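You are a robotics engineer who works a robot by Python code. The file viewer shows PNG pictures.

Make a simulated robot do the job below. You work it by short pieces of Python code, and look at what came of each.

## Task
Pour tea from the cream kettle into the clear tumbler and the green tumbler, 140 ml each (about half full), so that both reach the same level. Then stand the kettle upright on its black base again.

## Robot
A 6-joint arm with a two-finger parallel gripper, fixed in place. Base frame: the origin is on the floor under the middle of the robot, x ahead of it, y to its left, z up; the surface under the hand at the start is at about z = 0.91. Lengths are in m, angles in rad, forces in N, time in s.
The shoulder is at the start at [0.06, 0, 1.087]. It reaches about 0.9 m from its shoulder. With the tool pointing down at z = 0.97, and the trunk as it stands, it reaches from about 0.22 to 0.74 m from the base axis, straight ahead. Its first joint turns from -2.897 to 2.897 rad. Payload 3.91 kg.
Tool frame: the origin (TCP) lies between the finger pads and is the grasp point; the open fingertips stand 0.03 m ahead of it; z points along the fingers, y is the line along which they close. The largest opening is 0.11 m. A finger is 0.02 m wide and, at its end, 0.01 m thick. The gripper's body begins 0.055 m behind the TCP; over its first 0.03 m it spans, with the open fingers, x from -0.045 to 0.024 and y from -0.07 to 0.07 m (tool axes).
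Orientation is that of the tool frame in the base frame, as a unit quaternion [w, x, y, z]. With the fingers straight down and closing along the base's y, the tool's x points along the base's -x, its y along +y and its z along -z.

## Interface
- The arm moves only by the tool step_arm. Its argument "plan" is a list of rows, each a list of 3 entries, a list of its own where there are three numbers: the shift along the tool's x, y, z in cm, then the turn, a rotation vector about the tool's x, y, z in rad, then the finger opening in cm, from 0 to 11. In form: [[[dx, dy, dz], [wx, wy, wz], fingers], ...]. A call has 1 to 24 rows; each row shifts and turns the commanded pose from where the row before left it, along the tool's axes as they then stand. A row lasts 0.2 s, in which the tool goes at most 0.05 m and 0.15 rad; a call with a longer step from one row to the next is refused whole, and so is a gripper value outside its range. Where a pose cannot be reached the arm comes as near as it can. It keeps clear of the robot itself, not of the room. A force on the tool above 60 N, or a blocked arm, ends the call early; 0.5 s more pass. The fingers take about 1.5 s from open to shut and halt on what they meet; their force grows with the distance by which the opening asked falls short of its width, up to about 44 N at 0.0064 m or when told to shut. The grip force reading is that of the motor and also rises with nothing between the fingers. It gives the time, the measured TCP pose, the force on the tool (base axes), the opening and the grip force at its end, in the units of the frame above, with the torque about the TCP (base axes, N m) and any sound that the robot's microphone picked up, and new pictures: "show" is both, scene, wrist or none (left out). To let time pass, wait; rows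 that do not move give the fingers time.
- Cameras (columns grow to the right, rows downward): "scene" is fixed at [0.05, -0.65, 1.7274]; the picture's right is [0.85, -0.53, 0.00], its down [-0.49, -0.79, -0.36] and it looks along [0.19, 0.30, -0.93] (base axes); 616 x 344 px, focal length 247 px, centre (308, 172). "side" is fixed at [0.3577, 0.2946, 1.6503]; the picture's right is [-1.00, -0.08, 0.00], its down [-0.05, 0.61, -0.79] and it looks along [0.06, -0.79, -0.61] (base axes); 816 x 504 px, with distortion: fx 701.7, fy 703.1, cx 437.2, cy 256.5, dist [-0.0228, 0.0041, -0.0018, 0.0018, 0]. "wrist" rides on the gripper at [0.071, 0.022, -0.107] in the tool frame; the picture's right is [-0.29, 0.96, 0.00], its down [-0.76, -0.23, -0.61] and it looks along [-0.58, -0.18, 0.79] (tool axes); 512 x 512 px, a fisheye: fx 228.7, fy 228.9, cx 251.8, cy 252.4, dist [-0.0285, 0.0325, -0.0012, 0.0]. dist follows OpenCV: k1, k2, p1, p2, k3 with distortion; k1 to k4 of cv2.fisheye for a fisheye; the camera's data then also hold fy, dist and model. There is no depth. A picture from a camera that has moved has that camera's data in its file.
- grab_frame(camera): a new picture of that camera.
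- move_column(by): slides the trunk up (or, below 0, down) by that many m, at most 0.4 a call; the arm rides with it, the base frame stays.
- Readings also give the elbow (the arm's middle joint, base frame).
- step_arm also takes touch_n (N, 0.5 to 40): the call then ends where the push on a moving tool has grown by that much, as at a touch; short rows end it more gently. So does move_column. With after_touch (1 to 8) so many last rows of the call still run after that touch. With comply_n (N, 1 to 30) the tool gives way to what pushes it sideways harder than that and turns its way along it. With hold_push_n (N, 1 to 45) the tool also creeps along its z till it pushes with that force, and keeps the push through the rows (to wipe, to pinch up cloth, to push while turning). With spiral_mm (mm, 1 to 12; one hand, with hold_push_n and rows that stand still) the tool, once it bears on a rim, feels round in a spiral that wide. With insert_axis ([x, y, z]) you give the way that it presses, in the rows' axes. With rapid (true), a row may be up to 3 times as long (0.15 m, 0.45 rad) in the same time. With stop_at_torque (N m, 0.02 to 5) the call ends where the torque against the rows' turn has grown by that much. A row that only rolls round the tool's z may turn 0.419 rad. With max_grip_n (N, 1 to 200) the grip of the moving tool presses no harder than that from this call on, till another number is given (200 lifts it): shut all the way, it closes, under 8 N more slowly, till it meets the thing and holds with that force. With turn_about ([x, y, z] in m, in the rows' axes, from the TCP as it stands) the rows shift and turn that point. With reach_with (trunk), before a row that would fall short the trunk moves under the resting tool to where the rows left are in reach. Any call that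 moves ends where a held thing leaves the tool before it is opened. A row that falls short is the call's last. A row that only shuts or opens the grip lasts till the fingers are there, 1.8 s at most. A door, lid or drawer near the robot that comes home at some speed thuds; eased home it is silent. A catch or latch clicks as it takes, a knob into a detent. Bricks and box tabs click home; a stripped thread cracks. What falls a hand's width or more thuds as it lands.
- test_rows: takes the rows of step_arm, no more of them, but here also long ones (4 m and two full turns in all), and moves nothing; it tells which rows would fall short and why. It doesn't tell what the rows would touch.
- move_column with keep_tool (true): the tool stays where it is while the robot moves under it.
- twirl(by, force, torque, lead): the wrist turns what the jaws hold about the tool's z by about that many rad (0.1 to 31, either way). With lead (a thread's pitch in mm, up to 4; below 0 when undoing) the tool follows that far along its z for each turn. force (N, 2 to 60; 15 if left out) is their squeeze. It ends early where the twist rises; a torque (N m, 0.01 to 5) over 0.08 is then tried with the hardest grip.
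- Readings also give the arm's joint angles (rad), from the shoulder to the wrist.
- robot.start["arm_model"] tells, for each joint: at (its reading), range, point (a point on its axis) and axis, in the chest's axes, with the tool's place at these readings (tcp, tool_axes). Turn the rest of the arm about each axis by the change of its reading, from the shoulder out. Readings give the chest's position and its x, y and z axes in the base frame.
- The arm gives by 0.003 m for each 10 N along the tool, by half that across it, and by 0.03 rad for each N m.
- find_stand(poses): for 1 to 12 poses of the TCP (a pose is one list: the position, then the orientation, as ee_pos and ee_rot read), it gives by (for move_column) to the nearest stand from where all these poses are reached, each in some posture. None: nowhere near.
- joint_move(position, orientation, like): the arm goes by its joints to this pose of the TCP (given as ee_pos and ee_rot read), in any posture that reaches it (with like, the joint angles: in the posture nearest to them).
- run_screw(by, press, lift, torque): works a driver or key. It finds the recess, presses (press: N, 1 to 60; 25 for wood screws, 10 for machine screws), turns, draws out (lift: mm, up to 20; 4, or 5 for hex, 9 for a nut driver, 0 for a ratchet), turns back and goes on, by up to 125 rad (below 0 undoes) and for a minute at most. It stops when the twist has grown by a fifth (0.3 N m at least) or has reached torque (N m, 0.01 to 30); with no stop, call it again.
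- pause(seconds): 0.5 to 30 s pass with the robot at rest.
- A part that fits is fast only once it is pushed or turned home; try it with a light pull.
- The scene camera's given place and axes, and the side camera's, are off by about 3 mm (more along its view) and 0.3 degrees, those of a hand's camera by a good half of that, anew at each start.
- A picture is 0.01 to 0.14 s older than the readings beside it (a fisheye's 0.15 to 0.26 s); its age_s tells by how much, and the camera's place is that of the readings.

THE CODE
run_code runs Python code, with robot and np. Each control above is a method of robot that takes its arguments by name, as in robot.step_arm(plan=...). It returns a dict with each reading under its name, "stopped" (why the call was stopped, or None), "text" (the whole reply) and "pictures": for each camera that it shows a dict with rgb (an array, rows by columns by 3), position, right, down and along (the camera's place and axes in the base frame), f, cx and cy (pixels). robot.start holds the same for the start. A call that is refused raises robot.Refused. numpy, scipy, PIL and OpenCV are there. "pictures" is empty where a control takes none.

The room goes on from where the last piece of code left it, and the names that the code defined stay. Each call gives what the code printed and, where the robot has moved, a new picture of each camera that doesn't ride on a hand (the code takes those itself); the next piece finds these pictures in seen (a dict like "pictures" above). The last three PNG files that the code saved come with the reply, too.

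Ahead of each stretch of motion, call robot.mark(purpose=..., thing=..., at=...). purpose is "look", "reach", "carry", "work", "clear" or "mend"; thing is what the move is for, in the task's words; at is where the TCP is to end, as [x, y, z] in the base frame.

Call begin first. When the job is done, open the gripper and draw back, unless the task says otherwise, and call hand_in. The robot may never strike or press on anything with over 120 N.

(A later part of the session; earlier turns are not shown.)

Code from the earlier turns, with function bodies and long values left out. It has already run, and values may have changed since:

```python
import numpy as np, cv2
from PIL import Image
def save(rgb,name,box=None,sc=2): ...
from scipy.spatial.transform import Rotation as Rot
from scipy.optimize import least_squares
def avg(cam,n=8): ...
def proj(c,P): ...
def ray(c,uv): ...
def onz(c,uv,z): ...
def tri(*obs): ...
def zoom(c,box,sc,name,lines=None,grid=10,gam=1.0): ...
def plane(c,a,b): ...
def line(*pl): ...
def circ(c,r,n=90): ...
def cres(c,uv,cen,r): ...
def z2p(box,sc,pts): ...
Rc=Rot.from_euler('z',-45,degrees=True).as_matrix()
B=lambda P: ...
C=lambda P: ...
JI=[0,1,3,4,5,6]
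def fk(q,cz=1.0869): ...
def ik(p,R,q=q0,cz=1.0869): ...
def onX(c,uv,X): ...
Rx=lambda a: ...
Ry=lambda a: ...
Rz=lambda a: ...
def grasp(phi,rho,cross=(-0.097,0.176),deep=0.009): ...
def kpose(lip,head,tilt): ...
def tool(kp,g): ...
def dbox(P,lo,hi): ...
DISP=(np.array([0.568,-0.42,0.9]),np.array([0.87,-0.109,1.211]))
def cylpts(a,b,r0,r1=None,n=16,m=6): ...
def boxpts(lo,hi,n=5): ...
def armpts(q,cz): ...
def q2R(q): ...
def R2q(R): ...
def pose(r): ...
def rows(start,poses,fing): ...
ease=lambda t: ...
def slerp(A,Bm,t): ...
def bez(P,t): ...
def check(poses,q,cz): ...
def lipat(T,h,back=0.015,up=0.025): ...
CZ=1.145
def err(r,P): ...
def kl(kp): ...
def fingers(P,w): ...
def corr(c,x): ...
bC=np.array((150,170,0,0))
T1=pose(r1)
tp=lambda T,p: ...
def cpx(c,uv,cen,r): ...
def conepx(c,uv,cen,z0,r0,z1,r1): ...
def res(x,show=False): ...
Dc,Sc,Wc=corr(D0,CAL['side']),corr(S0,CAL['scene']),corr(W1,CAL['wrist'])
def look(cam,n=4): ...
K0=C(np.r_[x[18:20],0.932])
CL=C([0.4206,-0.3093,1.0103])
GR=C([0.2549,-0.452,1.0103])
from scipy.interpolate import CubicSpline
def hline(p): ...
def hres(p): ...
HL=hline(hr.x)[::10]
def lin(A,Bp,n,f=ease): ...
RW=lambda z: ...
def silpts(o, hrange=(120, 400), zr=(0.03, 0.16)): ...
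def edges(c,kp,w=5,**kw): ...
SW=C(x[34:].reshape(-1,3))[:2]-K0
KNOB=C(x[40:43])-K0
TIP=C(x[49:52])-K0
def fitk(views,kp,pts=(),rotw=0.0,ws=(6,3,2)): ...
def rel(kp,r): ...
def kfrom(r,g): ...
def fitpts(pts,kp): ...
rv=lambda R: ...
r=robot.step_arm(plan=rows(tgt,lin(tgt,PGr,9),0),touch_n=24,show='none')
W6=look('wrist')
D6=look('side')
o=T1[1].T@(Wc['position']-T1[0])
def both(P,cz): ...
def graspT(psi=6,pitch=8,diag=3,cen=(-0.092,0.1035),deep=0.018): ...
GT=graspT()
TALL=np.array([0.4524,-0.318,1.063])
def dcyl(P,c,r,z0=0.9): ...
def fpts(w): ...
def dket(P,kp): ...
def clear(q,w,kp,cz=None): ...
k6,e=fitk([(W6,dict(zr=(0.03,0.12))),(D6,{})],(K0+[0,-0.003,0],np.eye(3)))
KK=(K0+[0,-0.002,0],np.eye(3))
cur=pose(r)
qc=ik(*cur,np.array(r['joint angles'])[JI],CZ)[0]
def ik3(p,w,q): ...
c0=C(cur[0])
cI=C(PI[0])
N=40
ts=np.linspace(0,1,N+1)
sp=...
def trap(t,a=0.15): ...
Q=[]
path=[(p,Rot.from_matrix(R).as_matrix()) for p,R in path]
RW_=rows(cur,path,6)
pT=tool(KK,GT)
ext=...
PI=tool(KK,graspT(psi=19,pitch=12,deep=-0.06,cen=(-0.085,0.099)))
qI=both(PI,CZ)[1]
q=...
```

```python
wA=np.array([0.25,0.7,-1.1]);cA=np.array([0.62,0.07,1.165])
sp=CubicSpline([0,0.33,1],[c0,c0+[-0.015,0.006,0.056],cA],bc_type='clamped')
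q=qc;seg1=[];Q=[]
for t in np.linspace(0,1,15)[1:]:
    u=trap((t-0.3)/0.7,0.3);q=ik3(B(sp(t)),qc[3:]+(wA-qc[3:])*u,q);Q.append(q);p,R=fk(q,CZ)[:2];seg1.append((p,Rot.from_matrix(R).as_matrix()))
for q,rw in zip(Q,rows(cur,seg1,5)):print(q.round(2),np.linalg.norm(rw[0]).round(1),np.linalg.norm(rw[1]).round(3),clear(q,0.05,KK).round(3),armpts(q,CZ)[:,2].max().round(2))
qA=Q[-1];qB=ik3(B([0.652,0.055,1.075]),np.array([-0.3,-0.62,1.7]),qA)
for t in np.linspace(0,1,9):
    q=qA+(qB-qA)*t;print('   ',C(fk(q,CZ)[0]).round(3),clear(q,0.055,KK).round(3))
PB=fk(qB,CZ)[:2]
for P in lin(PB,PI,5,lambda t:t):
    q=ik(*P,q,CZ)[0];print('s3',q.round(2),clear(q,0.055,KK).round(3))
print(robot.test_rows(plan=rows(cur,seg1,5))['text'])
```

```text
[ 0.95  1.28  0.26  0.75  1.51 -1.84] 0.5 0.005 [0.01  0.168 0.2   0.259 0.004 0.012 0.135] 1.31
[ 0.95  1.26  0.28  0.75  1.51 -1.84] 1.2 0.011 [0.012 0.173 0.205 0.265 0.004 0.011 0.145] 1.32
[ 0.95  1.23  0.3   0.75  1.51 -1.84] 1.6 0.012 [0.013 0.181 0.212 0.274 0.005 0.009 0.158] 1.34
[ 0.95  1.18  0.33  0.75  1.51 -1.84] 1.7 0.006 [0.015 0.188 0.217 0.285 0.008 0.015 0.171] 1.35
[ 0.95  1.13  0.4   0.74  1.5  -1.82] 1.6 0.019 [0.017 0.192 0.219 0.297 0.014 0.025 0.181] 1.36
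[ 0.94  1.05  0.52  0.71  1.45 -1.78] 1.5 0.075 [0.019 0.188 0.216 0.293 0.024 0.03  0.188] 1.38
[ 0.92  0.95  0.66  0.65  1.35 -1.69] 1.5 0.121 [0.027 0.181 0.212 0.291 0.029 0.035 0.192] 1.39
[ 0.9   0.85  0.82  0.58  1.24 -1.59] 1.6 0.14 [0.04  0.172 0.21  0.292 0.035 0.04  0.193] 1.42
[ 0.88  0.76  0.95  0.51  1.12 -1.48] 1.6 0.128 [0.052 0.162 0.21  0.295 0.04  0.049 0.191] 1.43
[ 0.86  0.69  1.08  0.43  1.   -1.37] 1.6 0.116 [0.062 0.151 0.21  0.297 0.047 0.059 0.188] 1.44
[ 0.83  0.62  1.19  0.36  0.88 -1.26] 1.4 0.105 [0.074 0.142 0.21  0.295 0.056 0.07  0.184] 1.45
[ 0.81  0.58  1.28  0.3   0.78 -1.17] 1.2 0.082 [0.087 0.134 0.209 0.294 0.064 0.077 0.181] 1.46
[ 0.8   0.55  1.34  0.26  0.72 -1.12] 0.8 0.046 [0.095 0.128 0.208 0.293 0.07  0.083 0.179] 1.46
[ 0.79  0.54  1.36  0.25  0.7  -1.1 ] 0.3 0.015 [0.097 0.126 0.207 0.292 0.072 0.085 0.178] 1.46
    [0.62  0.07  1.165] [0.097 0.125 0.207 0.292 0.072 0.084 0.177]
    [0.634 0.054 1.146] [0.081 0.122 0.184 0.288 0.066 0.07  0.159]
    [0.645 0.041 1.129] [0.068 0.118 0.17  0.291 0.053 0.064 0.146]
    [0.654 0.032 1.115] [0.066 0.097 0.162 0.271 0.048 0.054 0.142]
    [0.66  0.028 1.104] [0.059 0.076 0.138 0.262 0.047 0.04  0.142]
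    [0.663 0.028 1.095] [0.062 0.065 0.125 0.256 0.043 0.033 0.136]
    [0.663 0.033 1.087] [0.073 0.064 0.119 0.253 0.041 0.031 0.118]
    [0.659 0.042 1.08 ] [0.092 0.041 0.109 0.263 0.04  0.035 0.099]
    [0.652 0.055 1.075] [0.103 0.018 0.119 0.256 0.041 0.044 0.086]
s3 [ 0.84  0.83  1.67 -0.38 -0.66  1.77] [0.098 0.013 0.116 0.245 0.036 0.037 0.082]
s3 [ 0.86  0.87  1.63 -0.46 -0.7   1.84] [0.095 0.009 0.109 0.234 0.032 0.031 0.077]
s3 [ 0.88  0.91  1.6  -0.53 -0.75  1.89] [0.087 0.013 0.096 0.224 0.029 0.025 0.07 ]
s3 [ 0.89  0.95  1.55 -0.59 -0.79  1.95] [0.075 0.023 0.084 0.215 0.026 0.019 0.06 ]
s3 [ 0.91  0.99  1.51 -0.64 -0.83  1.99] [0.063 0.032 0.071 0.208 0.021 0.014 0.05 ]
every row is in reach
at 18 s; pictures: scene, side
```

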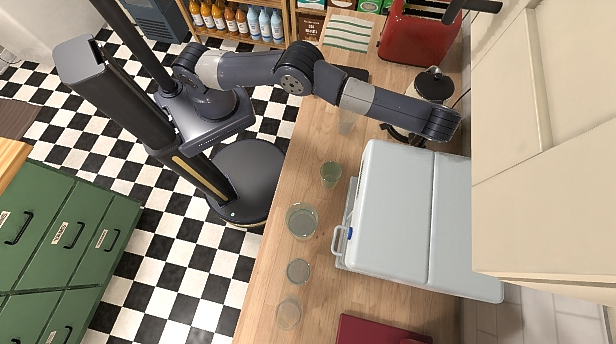

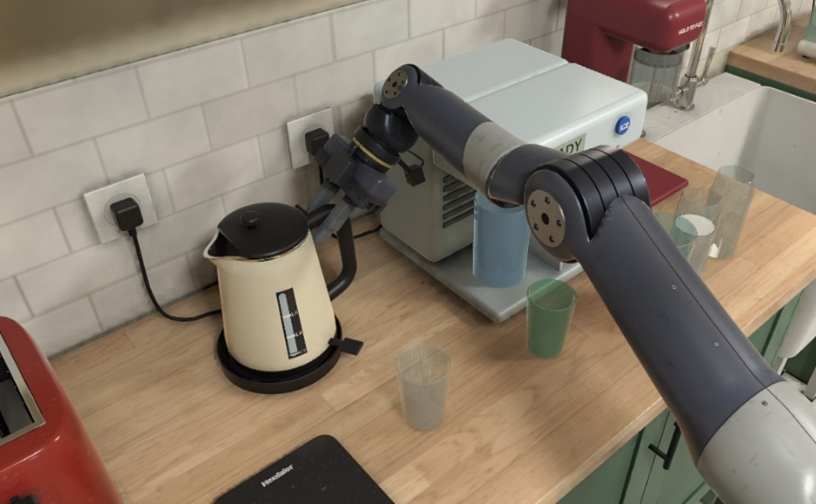

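```python
qB=ik3(B([0.666,0.05,1.082]),np.array([-0.32,-0.62,1.7]),qA);PB=fk(qB,CZ)[:2];PB=(PB[0],Rot.from_matrix(PB[1]).as_matrix())
print(np.min([clear(qA+(qB-qA)*t,0.05,KK) for t in np.linspace(0,1,17)],0).round(3))
robot.mark(purpose='mend',thing='cream kettle',at=pT[0].tolist())
r=robot.step_arm(plan=[[[0,0,0],[0,0,0],5]],show='none');print(err(r,cur),r['stopped'],r['grip_width'])
r=robot.step_arm(plan=rows(pose(r),seg1,5),show='none');print(r['text'],err(r,seg1[-1]))
assert r['stopped'] is None
r=robot.joint_move(position=PB[0].tolist(),orientation=R2q(PB[1]).tolist(),like=np.insert(qB,2,0).tolist());print(r['text'],err(r,PB))
W7=look('wrist');D7=look('side');r7=r
zoom(W7,(0,0,512,512),2,'a.png',grid=0,gam=0.8,lines=kl(KK))
zoom(D7,(185,125,485,435),4,'b.png',gam=0.7,grid=0,lines=kl(KK))
```

```text
[0.056 0.027 0.111 0.251 0.039 0.022 0.098]
(array([-0.7778,  0.3536, -1.    ]), array([-1.2844, -0.0062,  0.2031])) None 0.0502
clock: 24.4
ee_pos: [0.4918, -0.3894, 1.161]
ee_rot: [0.241, -0.08, 0.955, -0.154]
ft_force: [-0.1, -0.7, -0.5]
wrist_torque: [-0.03, -0.03, 0.03]
grip_width: 0.0502
finger_force: 0.1
joint angles: [0.792, 0.55, 0.0, 1.354, 0.26, 0.695, -1.112]
elbow: [0.176, -0.1179, 1.4706]
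joints allow a turn about the tool's z of: [4.014, -1.92]
trunk travel left (down, up): [-0.585, 0.005]
chest position: [0.0004, -0.0006, 1.1444]
chest axes: [[1.0, 0.0, -0.0005], [0.0, 1.0, 0.0004], [0.0005, -0.0004, 1.0]] (array([ 3.1025,  2.4077, -4.    ]), array([0.1785, 0.0403, 0.5081]))
clock: 28.2
ee_pos: [0.506, -0.4357, 1.0826]
ee_rot: [0.544, 0.702, 0.388, 0.246]
ft_force: [-0.2, 0.2, 0.4]
wrist_torque: [-0.02, -0.01, 0.03]
grip_width: 0.0502
finger_force: 0.0
joint angles: [0.834, 0.799, 0.0, 1.658, -0.326, -0.618, 1.705]
elbow: [0.2202, -0.1782, 1.4208]
trunk travel left (down, up): [-0.585, 0.005]
chest position: [0.0004, -0.0007, 1.1444]
chest axes: [[1.0, 0.0, -0.0005], [0.0, 1.0, 0.0004], [0.0005, -0.0004, 1.0]] (array([-0.1175, -0.2904,  0.6   ]), array([-0.0813,  0.226 ,  0.0334]))
at 28 s; pictures: scene, side, a.png, b.png
```

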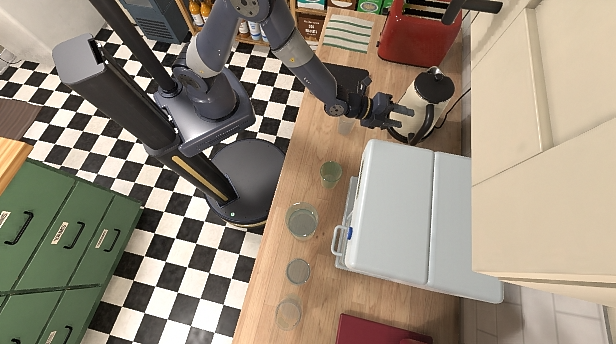

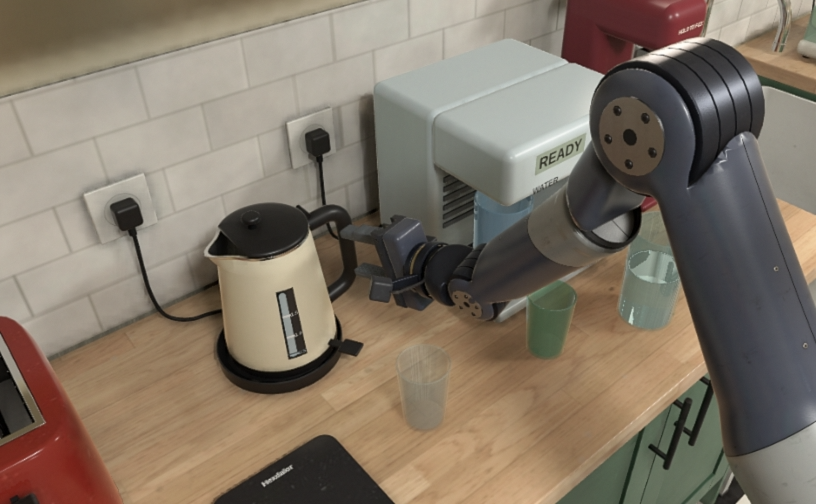

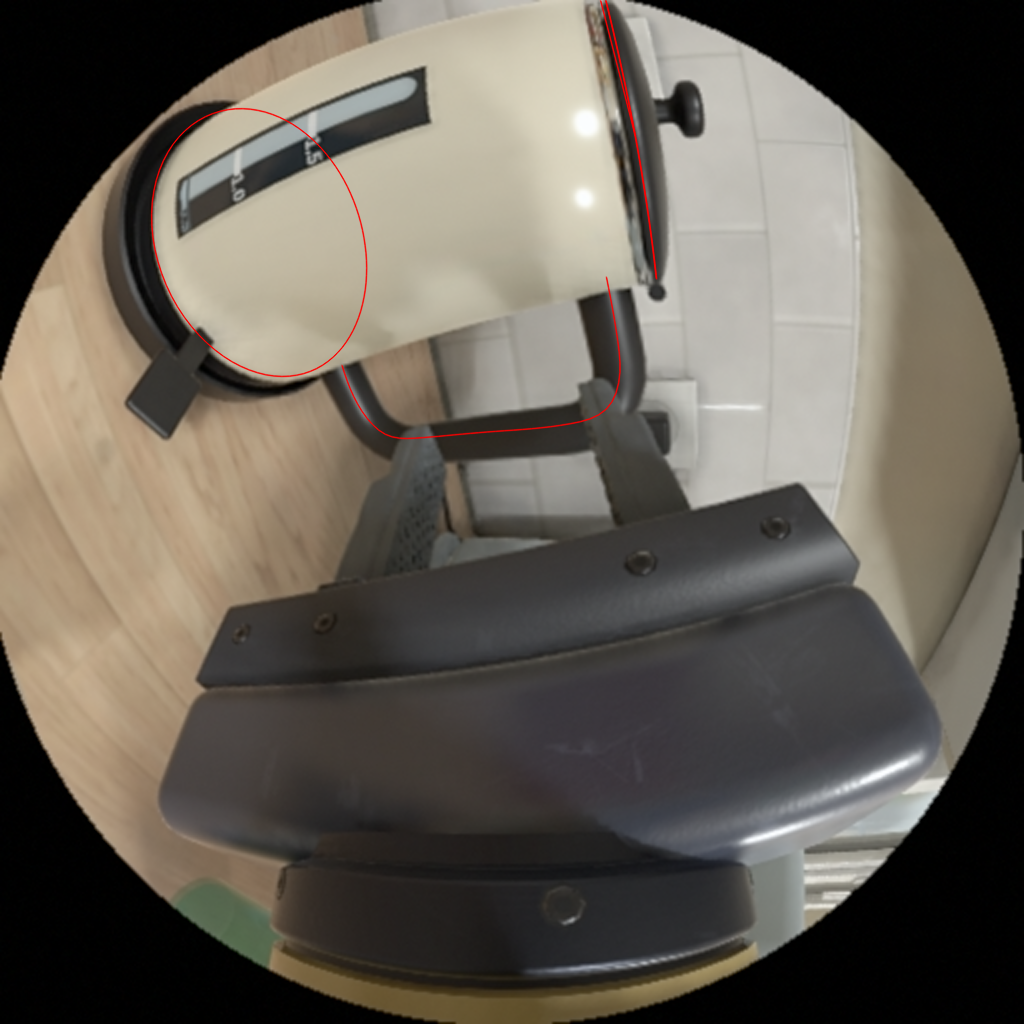

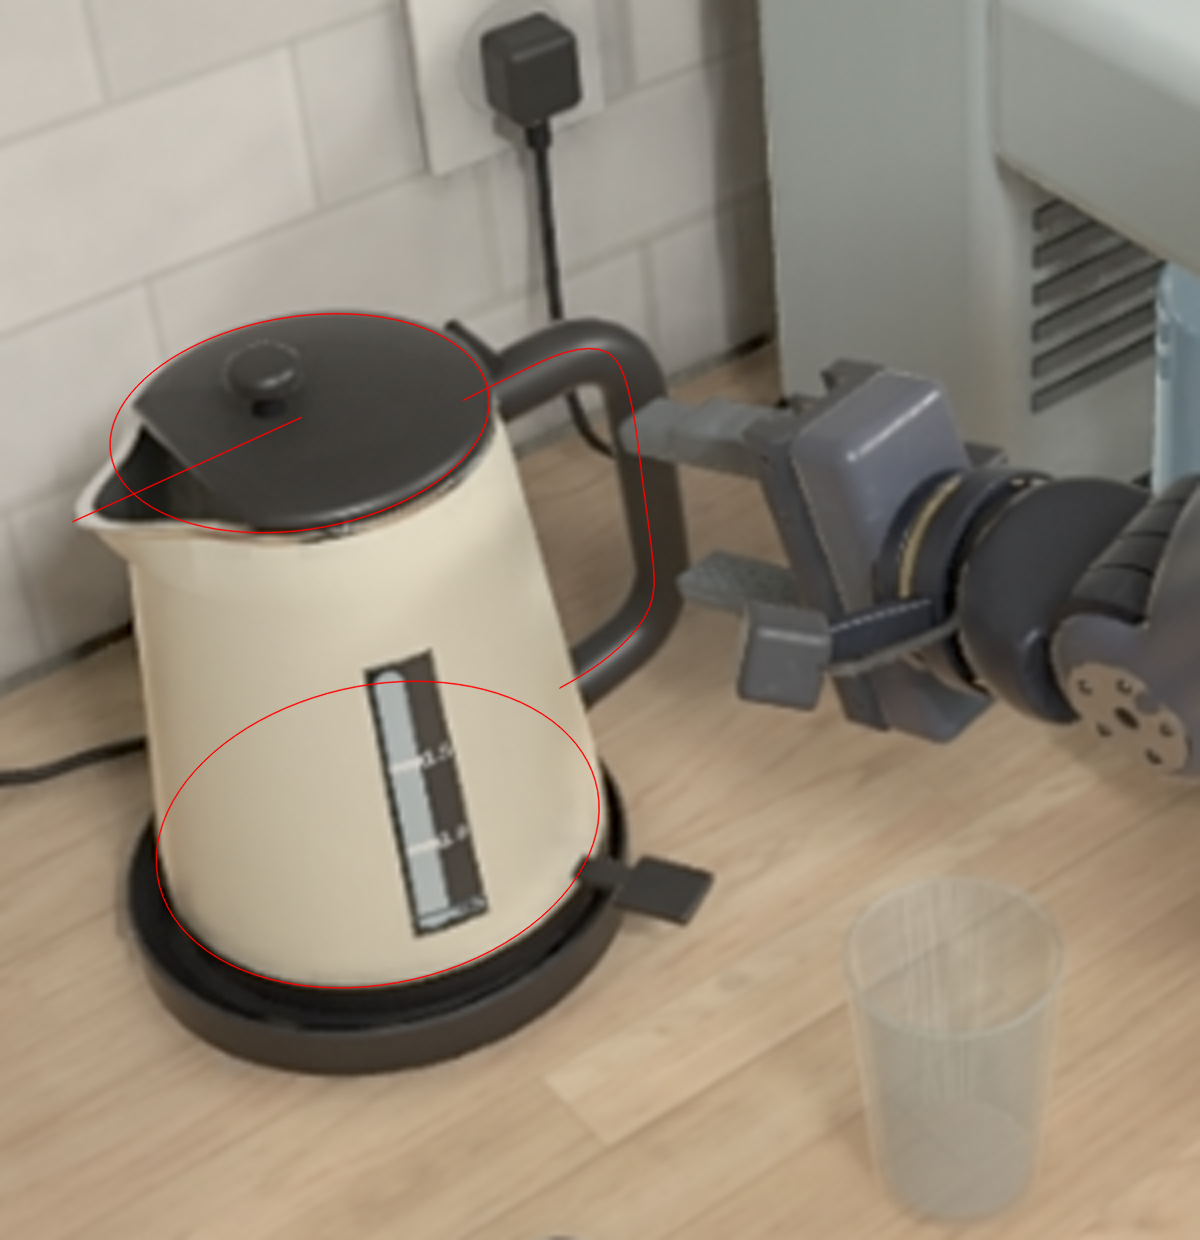

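```python
CMD=PB
b7=np.array((185,125,0,0));b0=np.array((0,0,0,0))
f7=lambda p:z2p(b7,4,[p])[0];fw=lambda p:z2p(b0,2,[p])[0]
pts=[(D7,TIP,f7((77,513))),(D7,KNOB,f7((262,371))),(D7,SW[0],f7((714,875))),(D7,SW[1],f7((686,924))),(W7,SW[0],fw((168,439))),(W7,SW[1],fw((127,402))),(W7,KNOB,fw((689,109)))]
k7,e=fitk([(W7,dict(zr=(0.03,0.15),hrange=(20,480))),(D7,{})],KK,pts=pts);print((k7[0]-K0)*1000,rv(k7[1]),e)
GA=[]
for a,b in [((365,668),(426,66)),((431,650),(431,122)),((488,910),(179,238)),((415,938),(177,180))]:
    P,e=tri((D7,f7(a)),(W7,fw(b)));GA.append(k7[1].T@(C(P)-k7[0]));print(GA[-1],e)
GA=np.array(GA)
def planeview(c,kp,name,g=None,w=0.09):
    ys=np.arange(-0.15,-0.04,0.0002);zs=np.arange(0.2,0.0,-0.0002);Y,Z=np.meshgrid(ys,zs)
    uv=proj(c,B(kp[0]+np.c_[0*Y.ravel(),Y.ravel(),Z.ravel()]@kp[1].T)).reshape(*Y.shape,2).astype(np.float32)
    im=cv2.remap((255*(c['rgb']/255)**0.7).astype(np.float32),uv[...,0],uv[...,1],cv2.INTER_CUBIC).clip(0,255).astype(np.uint8)
    px=lambda P:np.round(np.c_[(P[:,1]+0.15)/0.0002,(0.2-P[:,2])/0.0002]).astype(np.int32)
    for y in np.arange(-0.14,-0.04,0.01):
        for z in np.arange(0.01,0.2,0.01):cv2.circle(im,tuple(px(np.array([[0,y,z]]))[0].tolist()),2,(0,255,255),-1)
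    cv2.polylines(im,[px(HL)],False,(255,0,0),1);zz=np.array([0.02,0.19]);cv2.polylines(im,[px(np.c_[0*zz,-RW(zz),zz])],False,(255,0,0),1)
    if g is not None:
        for sg in(-1,1):
            P=g[0]+np.array([[-0.01,sg*w/2,0],[0.01,sg*w/2,0],[0.01,sg*(w/2+0.014),0],[-0.01,sg*(w/2+0.014),0]])@g[1].T
            P=P-np.outer(P[:,0]/g[1][0,2],g[1][:,2]);cv2.polylines(im,[px(P)],True,(0,0,255),2)
    Image.fromarray(im).save(name)
planeview(W7,k7,'a.png',GT);planeview(D7,k7,'b.png',GT)
```

```text
[ 2.2211 -5.1052 -0.4179] [-0.2261 -0.7559 -0.6654] 0.5040646605926611
[-0.0621  0.0229  0.1402] [array([ 0., -0.]), array([-0.1, -0. ])]
[-0.0668  0.0017  0.1399] [array([ 0. , -0.4]), array([-0.9, -0.2])]
[-0.0791  0.0026  0.0305] [array([-0.1, -0.1]), array([-0.2,  0.1])]
[-0.0745  0.0285  0.0305] [array([-0.1, -0.1]), array([-0.3,  0.1])]
at 28 s; pictures: a.png, b.png
```

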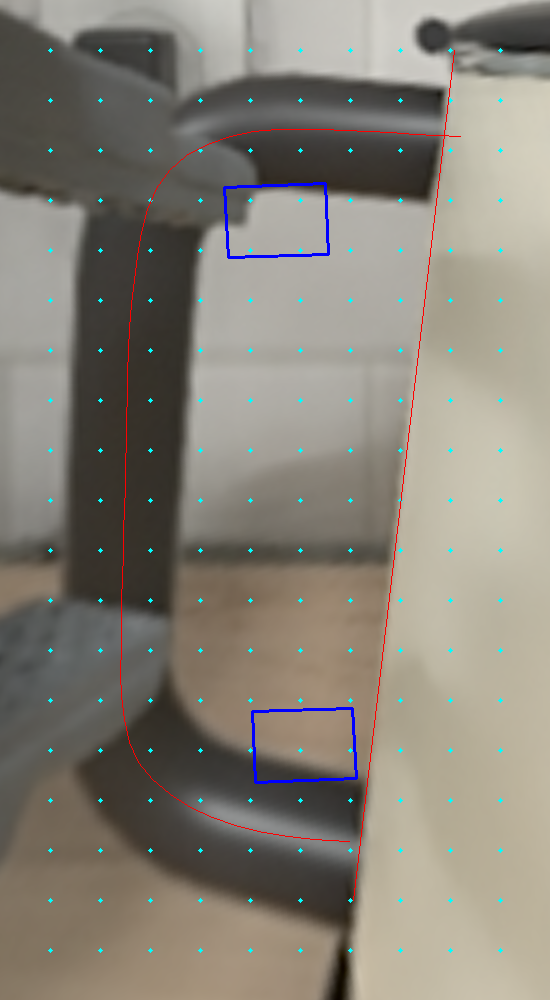

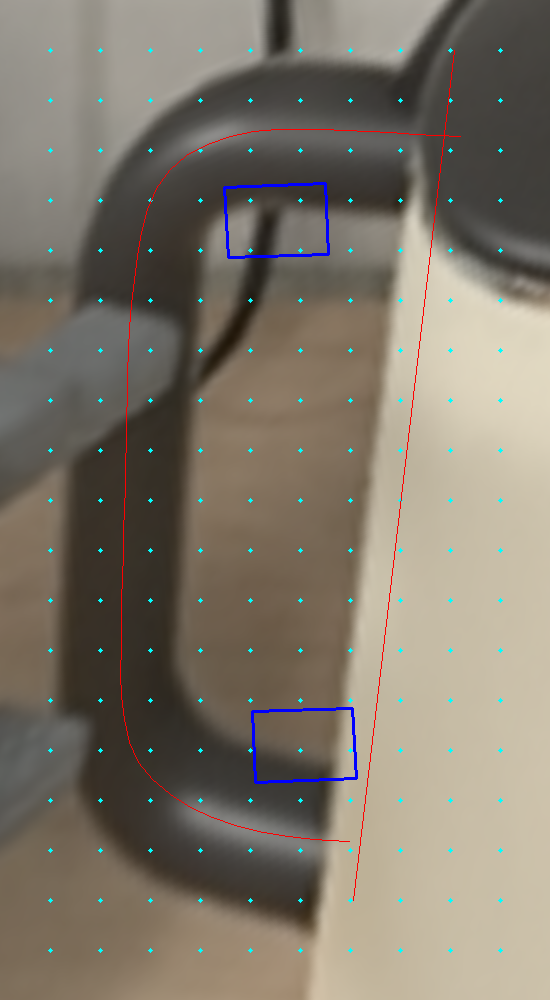

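```python
cen=np.array([0,-0.0925,0.105]);Rk=Rz(-0.5);KK=(k7[0]+k7[1]@cen-Rk@cen,Rk)
GT=graspT(cen=cen[1:]);pT=tool(KK,GT)
way=[PB,tool(KK,graspT(psi=18,pitch=12,deep=-0.05,cen=(-0.086,0.105))),tool(KK,graspT(psi=12,pitch=10,deep=-0.018,cen=(-0.0915,0.105))),pT]
def spath(way,ts,n,f=trap):
    sp=CubicSpline(ts,[w[0] for w in way],bc_type='natural');R0=way[0][1]
    sr=CubicSpline(ts,[Rot.from_matrix(R0.T@w[1]).as_rotvec() for w in way],bc_type='natural')
    return [(sp(float(f(t))),R0@Rot.from_rotvec(sr(float(f(t)))).as_matrix()) for t in np.linspace(0,1,n+1)[1:]]
path=spath(way,[0,0.42,0.7,1],14);fg=np.r_[[5]*9,5.4,5.8,6.2,6.6,7]
q=qB
for P,f in zip(path,fg):
    q=ik(*P,q,CZ)[0];print(C(P[0]).round(3),clear(q,f/100,KK).round(3))
def go(path,fing,**kw):
    global CMD,r
    r=robot.step_arm(plan=rows(CMD,path,fing),show='none',**kw)
    CMD=path[-1] if r['stopped'] is None else pose(r)
    return r
go(path,fg,touch_n=6);print(r['text'],err(r,pT))
W8=look('wrist');D8=look('side');r8=r
zoom(W8,(0,0,512,512),2,'a.png',grid=0,gam=0.8,lines=kl(KK)+fingers(pose(r),r['grip_width']))
zoom(D8,(185,165,485,435),4,'b.png',gam=0.7,grid=0,lines=kl(KK)+fingers(pose(r),r['grip_width']))
```

```text
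[0.668 0.05  1.08 ] [0.096 0.025 0.118 0.248 0.036 0.029 0.095]
[0.672 0.05  1.074] [0.093 0.021 0.116 0.238 0.033 0.025 0.087]
[0.679 0.05  1.066] [0.086 0.019 0.106 0.227 0.029 0.02  0.076]
[0.686 0.051 1.058] [0.076 0.024 0.094 0.219 0.025 0.018 0.066]
[0.694 0.052 1.052] [0.068 0.031 0.084 0.214 0.021 0.014 0.056]
[0.702 0.053 1.047] [0.064 0.036 0.078 0.215 0.015 0.011 0.047]
[0.71  0.054 1.044] [0.066 0.033 0.077 0.221 0.011 0.01  0.04 ]
[0.719 0.056 1.042] [0.072 0.026 0.08  0.23  0.007 0.009 0.034]
[0.728 0.058 1.04 ] [0.079 0.022 0.086 0.241 0.005 0.007 0.032]
[0.737 0.06  1.039] [0.087 0.021 0.093 0.252 0.005 0.006 0.031]
[0.747 0.061 1.038] [0.094 0.019 0.1   0.261 0.005 0.007 0.03 ]
[0.757 0.062 1.036] [0.1   0.017 0.106 0.271 0.005 0.004 0.029]
[0.764 0.063 1.035] [0.104 0.017 0.112 0.277 0.004 0.005 0.028]
[0.766 0.063 1.035] [0.106 0.017 0.114 0.279 0.004 0.005 0.028]
clock: 34.1
ee_pos: [0.5877, -0.4983, 1.0344]
ee_rot: [0.586, 0.688, 0.307, 0.299]
ft_force: [-0.3, 0.0, 0.1]
wrist_torque: [-0.02, -0.01, -0.02]
grip_width: 0.0704
finger_force: 0.0
joint angles: [0.785, 1.122, 0.0, 1.271, -0.162, -0.695, 1.733]
elbow: [0.2834, -0.2267, 1.3276]
joints allow a turn about the tool's z of: [1.222, -4.712]
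trunk travel left (down, up): [-0.585, 0.005]
chest position: [0.0007, -0.0009, 1.1444]
chest axes: [[1.0, 0.0, -0.0008], [0.0, 1.0, 0.0006], [0.0008, -0.0006, 1.0]] (array([ 1.643 , -0.2606, -0.1258]), array([-0.0323,  0.0651,  0.1727]))
at 34 s; pictures: scene, side, a.png, b.png
```

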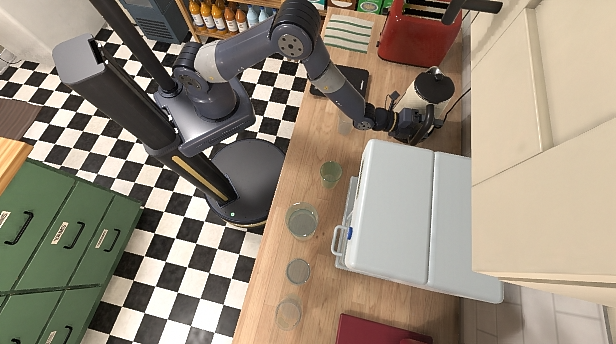

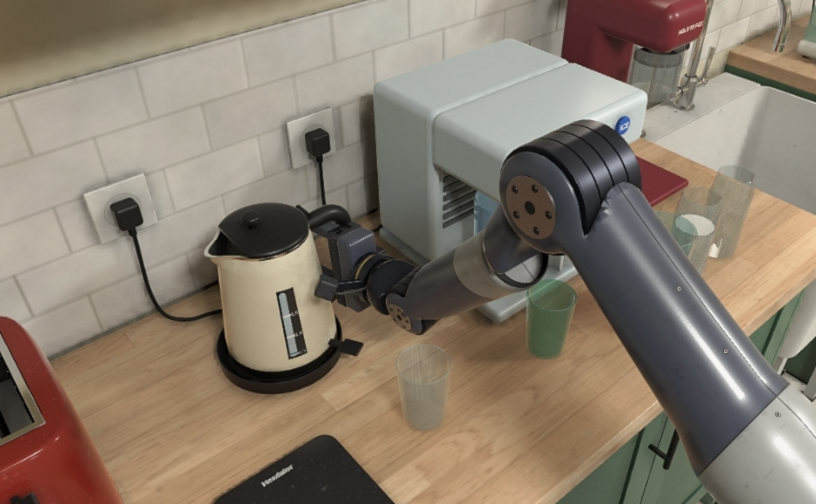

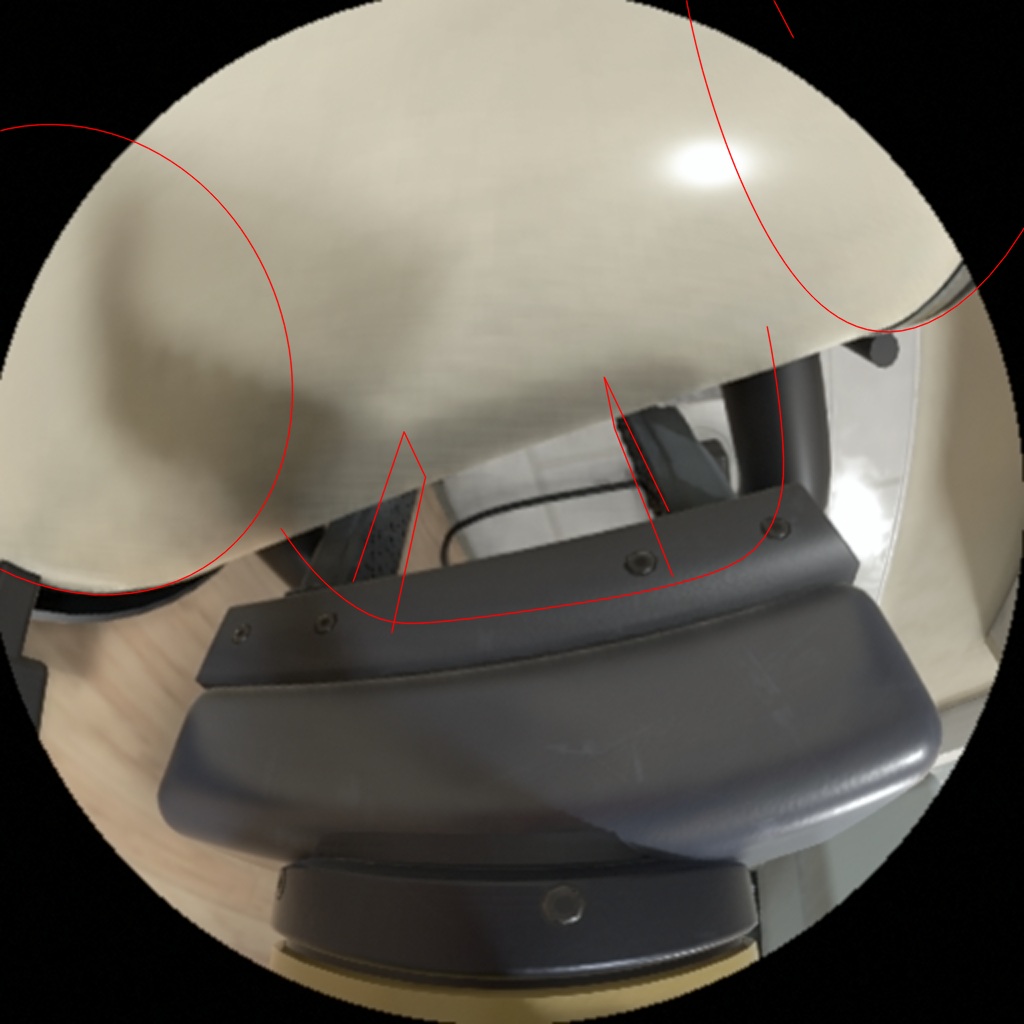

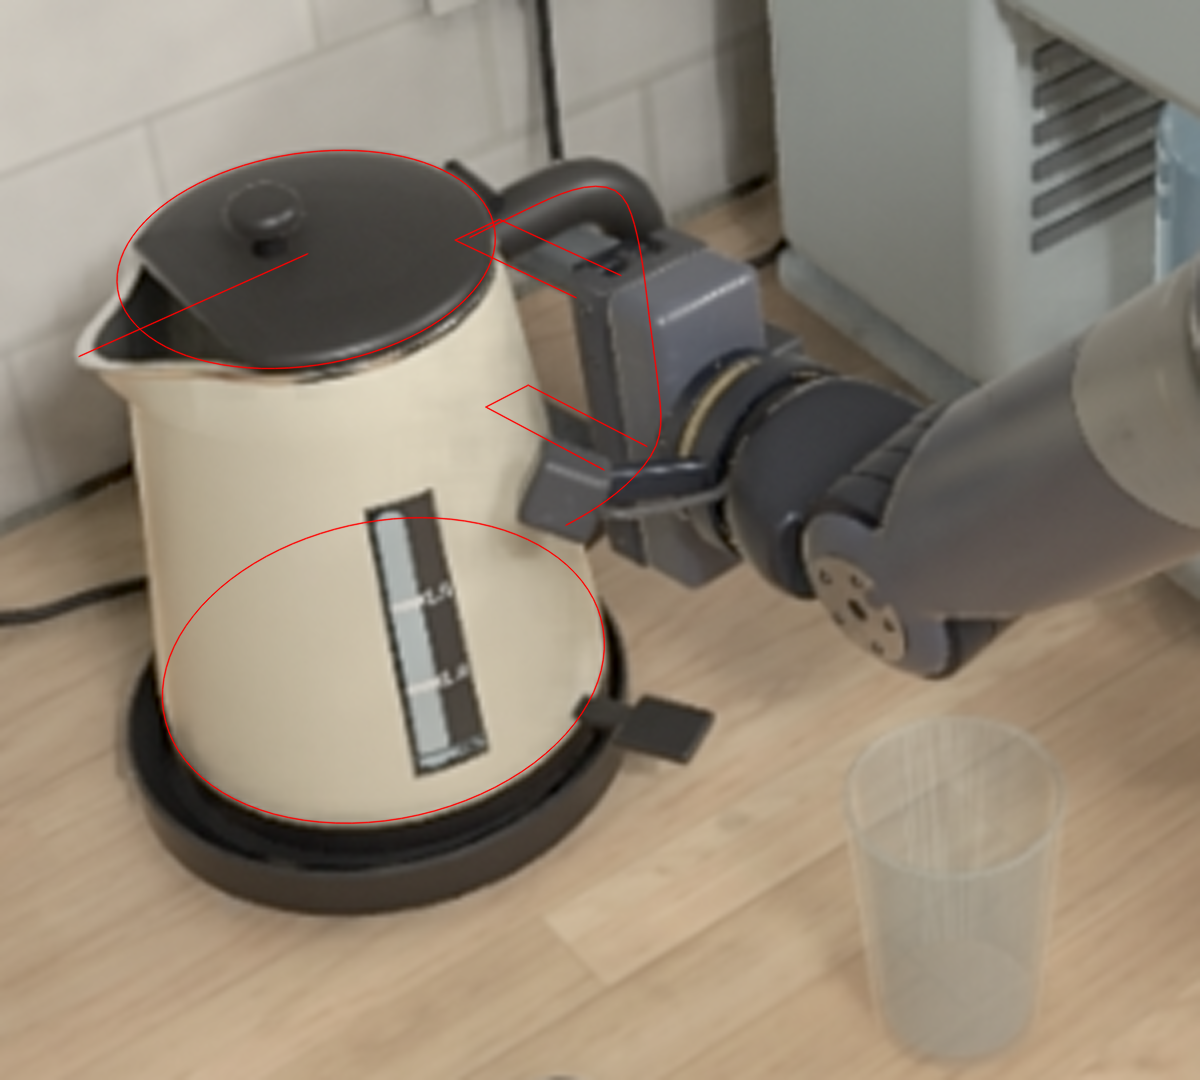

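```python
rb=robot.pause(seconds=1.5);F0=np.array(rb['mean force']);print(F0)
go([pT]*7,[7.7,8.3,8.8,9.4,10.2,11,11]);print(r['text'],err(r,pT))
W9=look('wrist');D9=look('side');r9=r
zoom(W9,(0,0,512,512),2,'a.png',grid=0,gam=0.8,lines=kl(KK))
zoom(D9,(185,165,485,435),4,'b.png',gam=0.7,grid=0,lines=kl(KK))
```

```text
[0.01 0.09 0.1 ]
clock: 61.4
ee_pos: [0.5889, -0.4961, 1.0332]
ee_rot: [0.589, 0.687, 0.307, 0.296]
ft_force: [1.5, 0.5, -4.2]
mean force: [0.45, 0.72, -4.73]
wrist_torque: [-0.01, -0.06, -0.03]
grip_width: 0.0796
finger_force: 0.0
joint angles: [0.784, 1.126, 0.0, 1.271, -0.154, -0.702, 1.724]
elbow: [0.2848, -0.2217, 1.3301]
joints allow a turn about the tool's z of: [1.222, -4.712]
trunk travel left (down, up): [-0.585, 0.005]
chest position: [0.0008, -0.0012, 1.1446]
chest axes: [[1.0, 0.0, -0.0011], [0.0, 1.0, 0.0008], [0.0011, -0.0008, 1.0]] (array([ 0.9358,  2.1436, -1.3258]), array([-0.39  , -0.1551, -0.0965]))
at 62 s; pictures: scene, side, a.png, b.png
```

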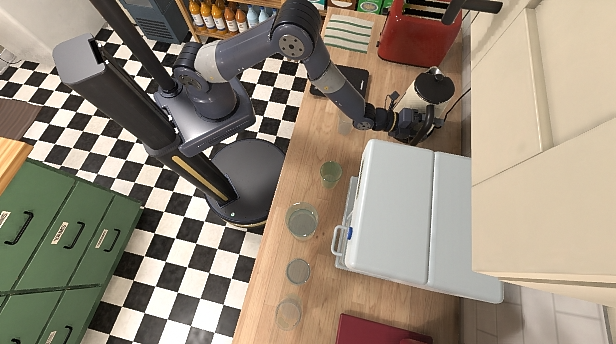

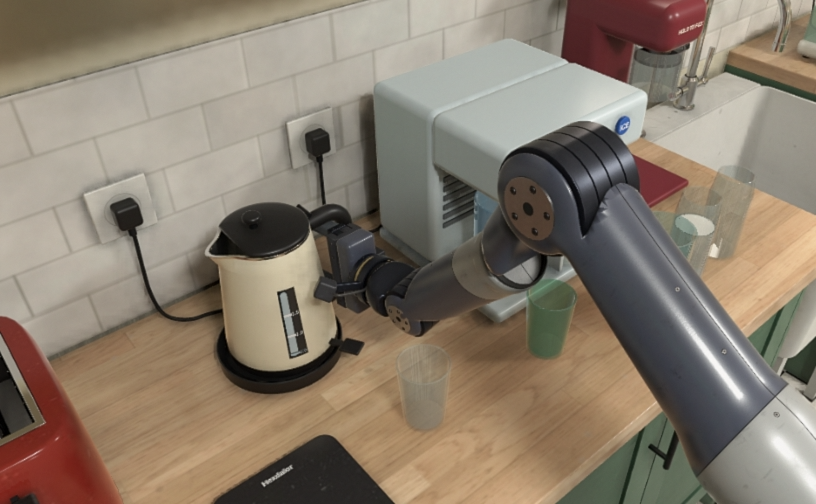

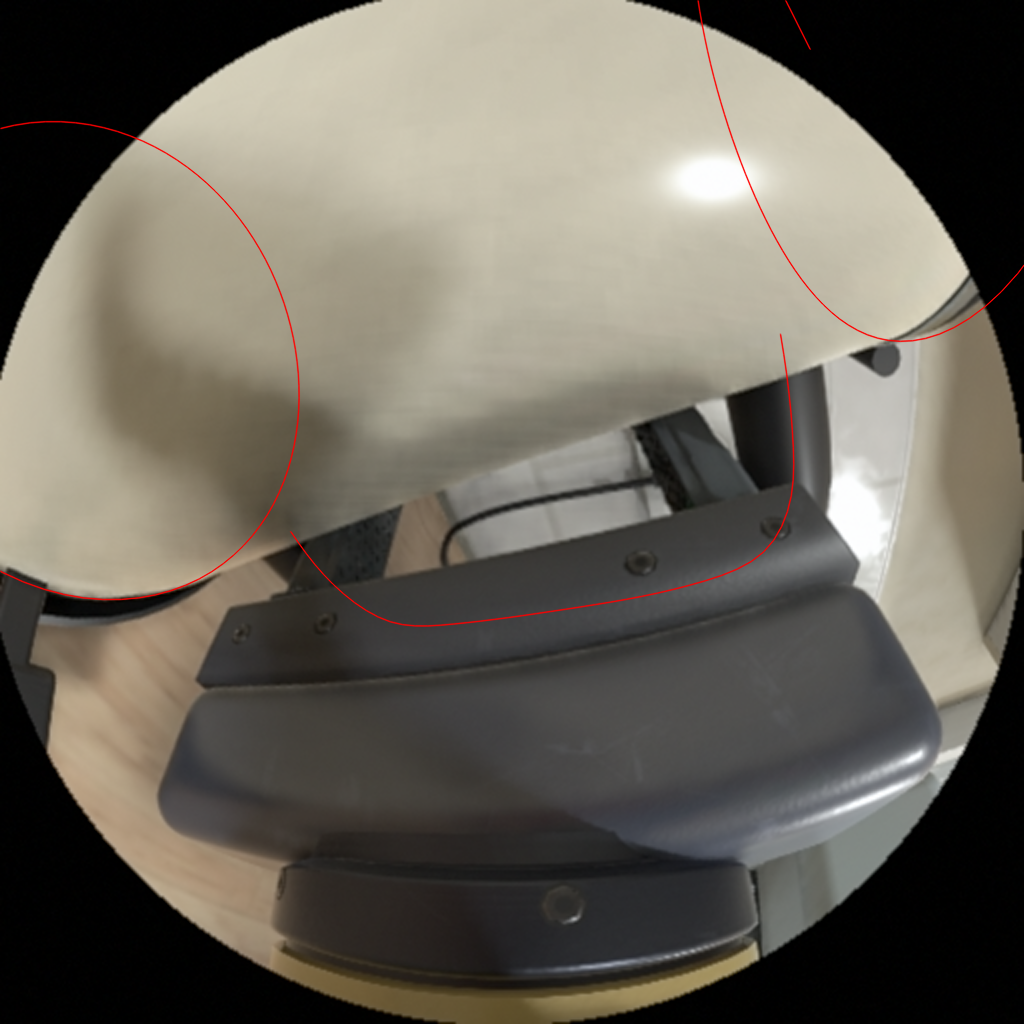

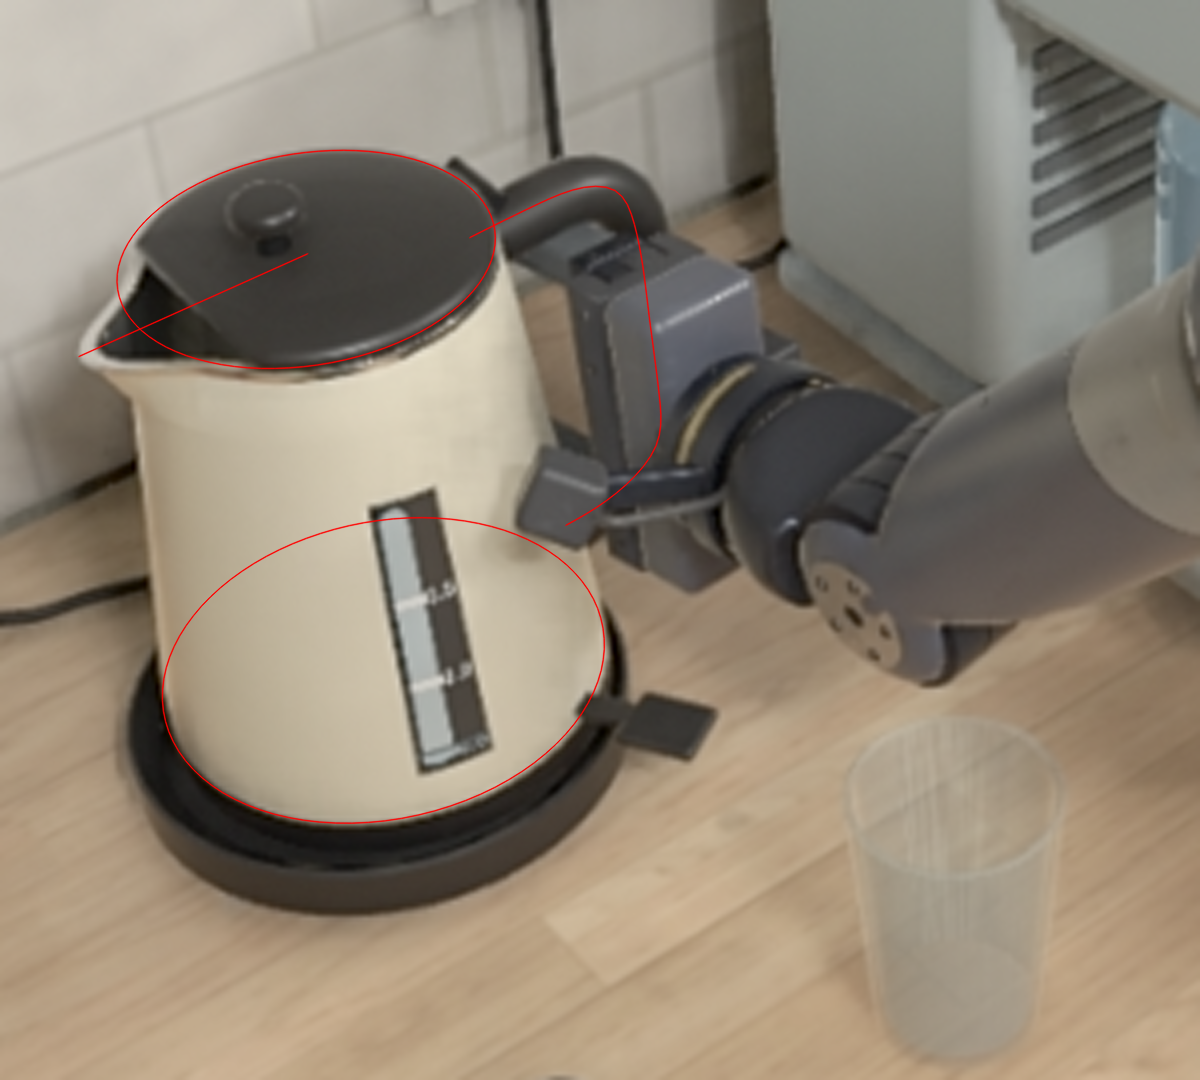

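```python
tgt=(pT[0]+[0,0,0.032],Rc@Rx(2)@Rc.T@pT[1])
robot.mark(purpose='carry',thing='cream kettle',at=tgt[0].tolist())
go(lin(pT,tgt,8),11);print(r['text'],err(r,tgt))
rp=robot.pause(seconds=1.5);print(rp['clock'],C(rp['mean force']),C(rp['wrist_torque']),rp['grip_width'])
W10=look('wrist');D10=look('side');r10=rp
G9=rel((KK[0]+[0,-0.001,0],KK[1]),r9)
zoom(W10,(0,0,512,512),2,'a.png',grid=0,gam=0.8,lines=kl(kfrom(rp,G9)))
zoom(D10,(185,145,485,435),4,'b.png',gam=0.7,grid=0,lines=kl(kfrom(rp,G9)))
```

```text
clock: 63.8
ee_pos: [0.5867, -0.4971, 1.0629]
ee_rot: [0.589, 0.686, 0.303, 0.299]
ft_force: [0.3, 0.2, -14.6]
wrist_torque: [-0.97, 0.55, -0.03]
grip_width: 0.0805
finger_force: 0.1
joint angles: [0.785, 1.063, 0.0, 1.293, -0.164, -0.667, 1.742]
elbow: [0.2719, -0.2154, 1.3487]
joints allow a turn about the tool's z of: [1.222, -4.712]
trunk travel left (down, up): [-0.585, 0.005]
chest position: [0.0013, -0.0017, 1.1446]
chest axes: [[1.0, 0.0, -0.0016], [0.0, 1.0, 0.0012], [0.0016, -0.0012, 1.0]] (array([ 0.0873, -0.1192, -3.6258]), array([-1.885 , -0.4104, -0.1825]))
65.3 [ -0.       0.0849 -14.71  ] [-1.0819 -0.2899  0.    ] 0.0805
at 66 s; pictures: scene, side, a.png, b.png
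```

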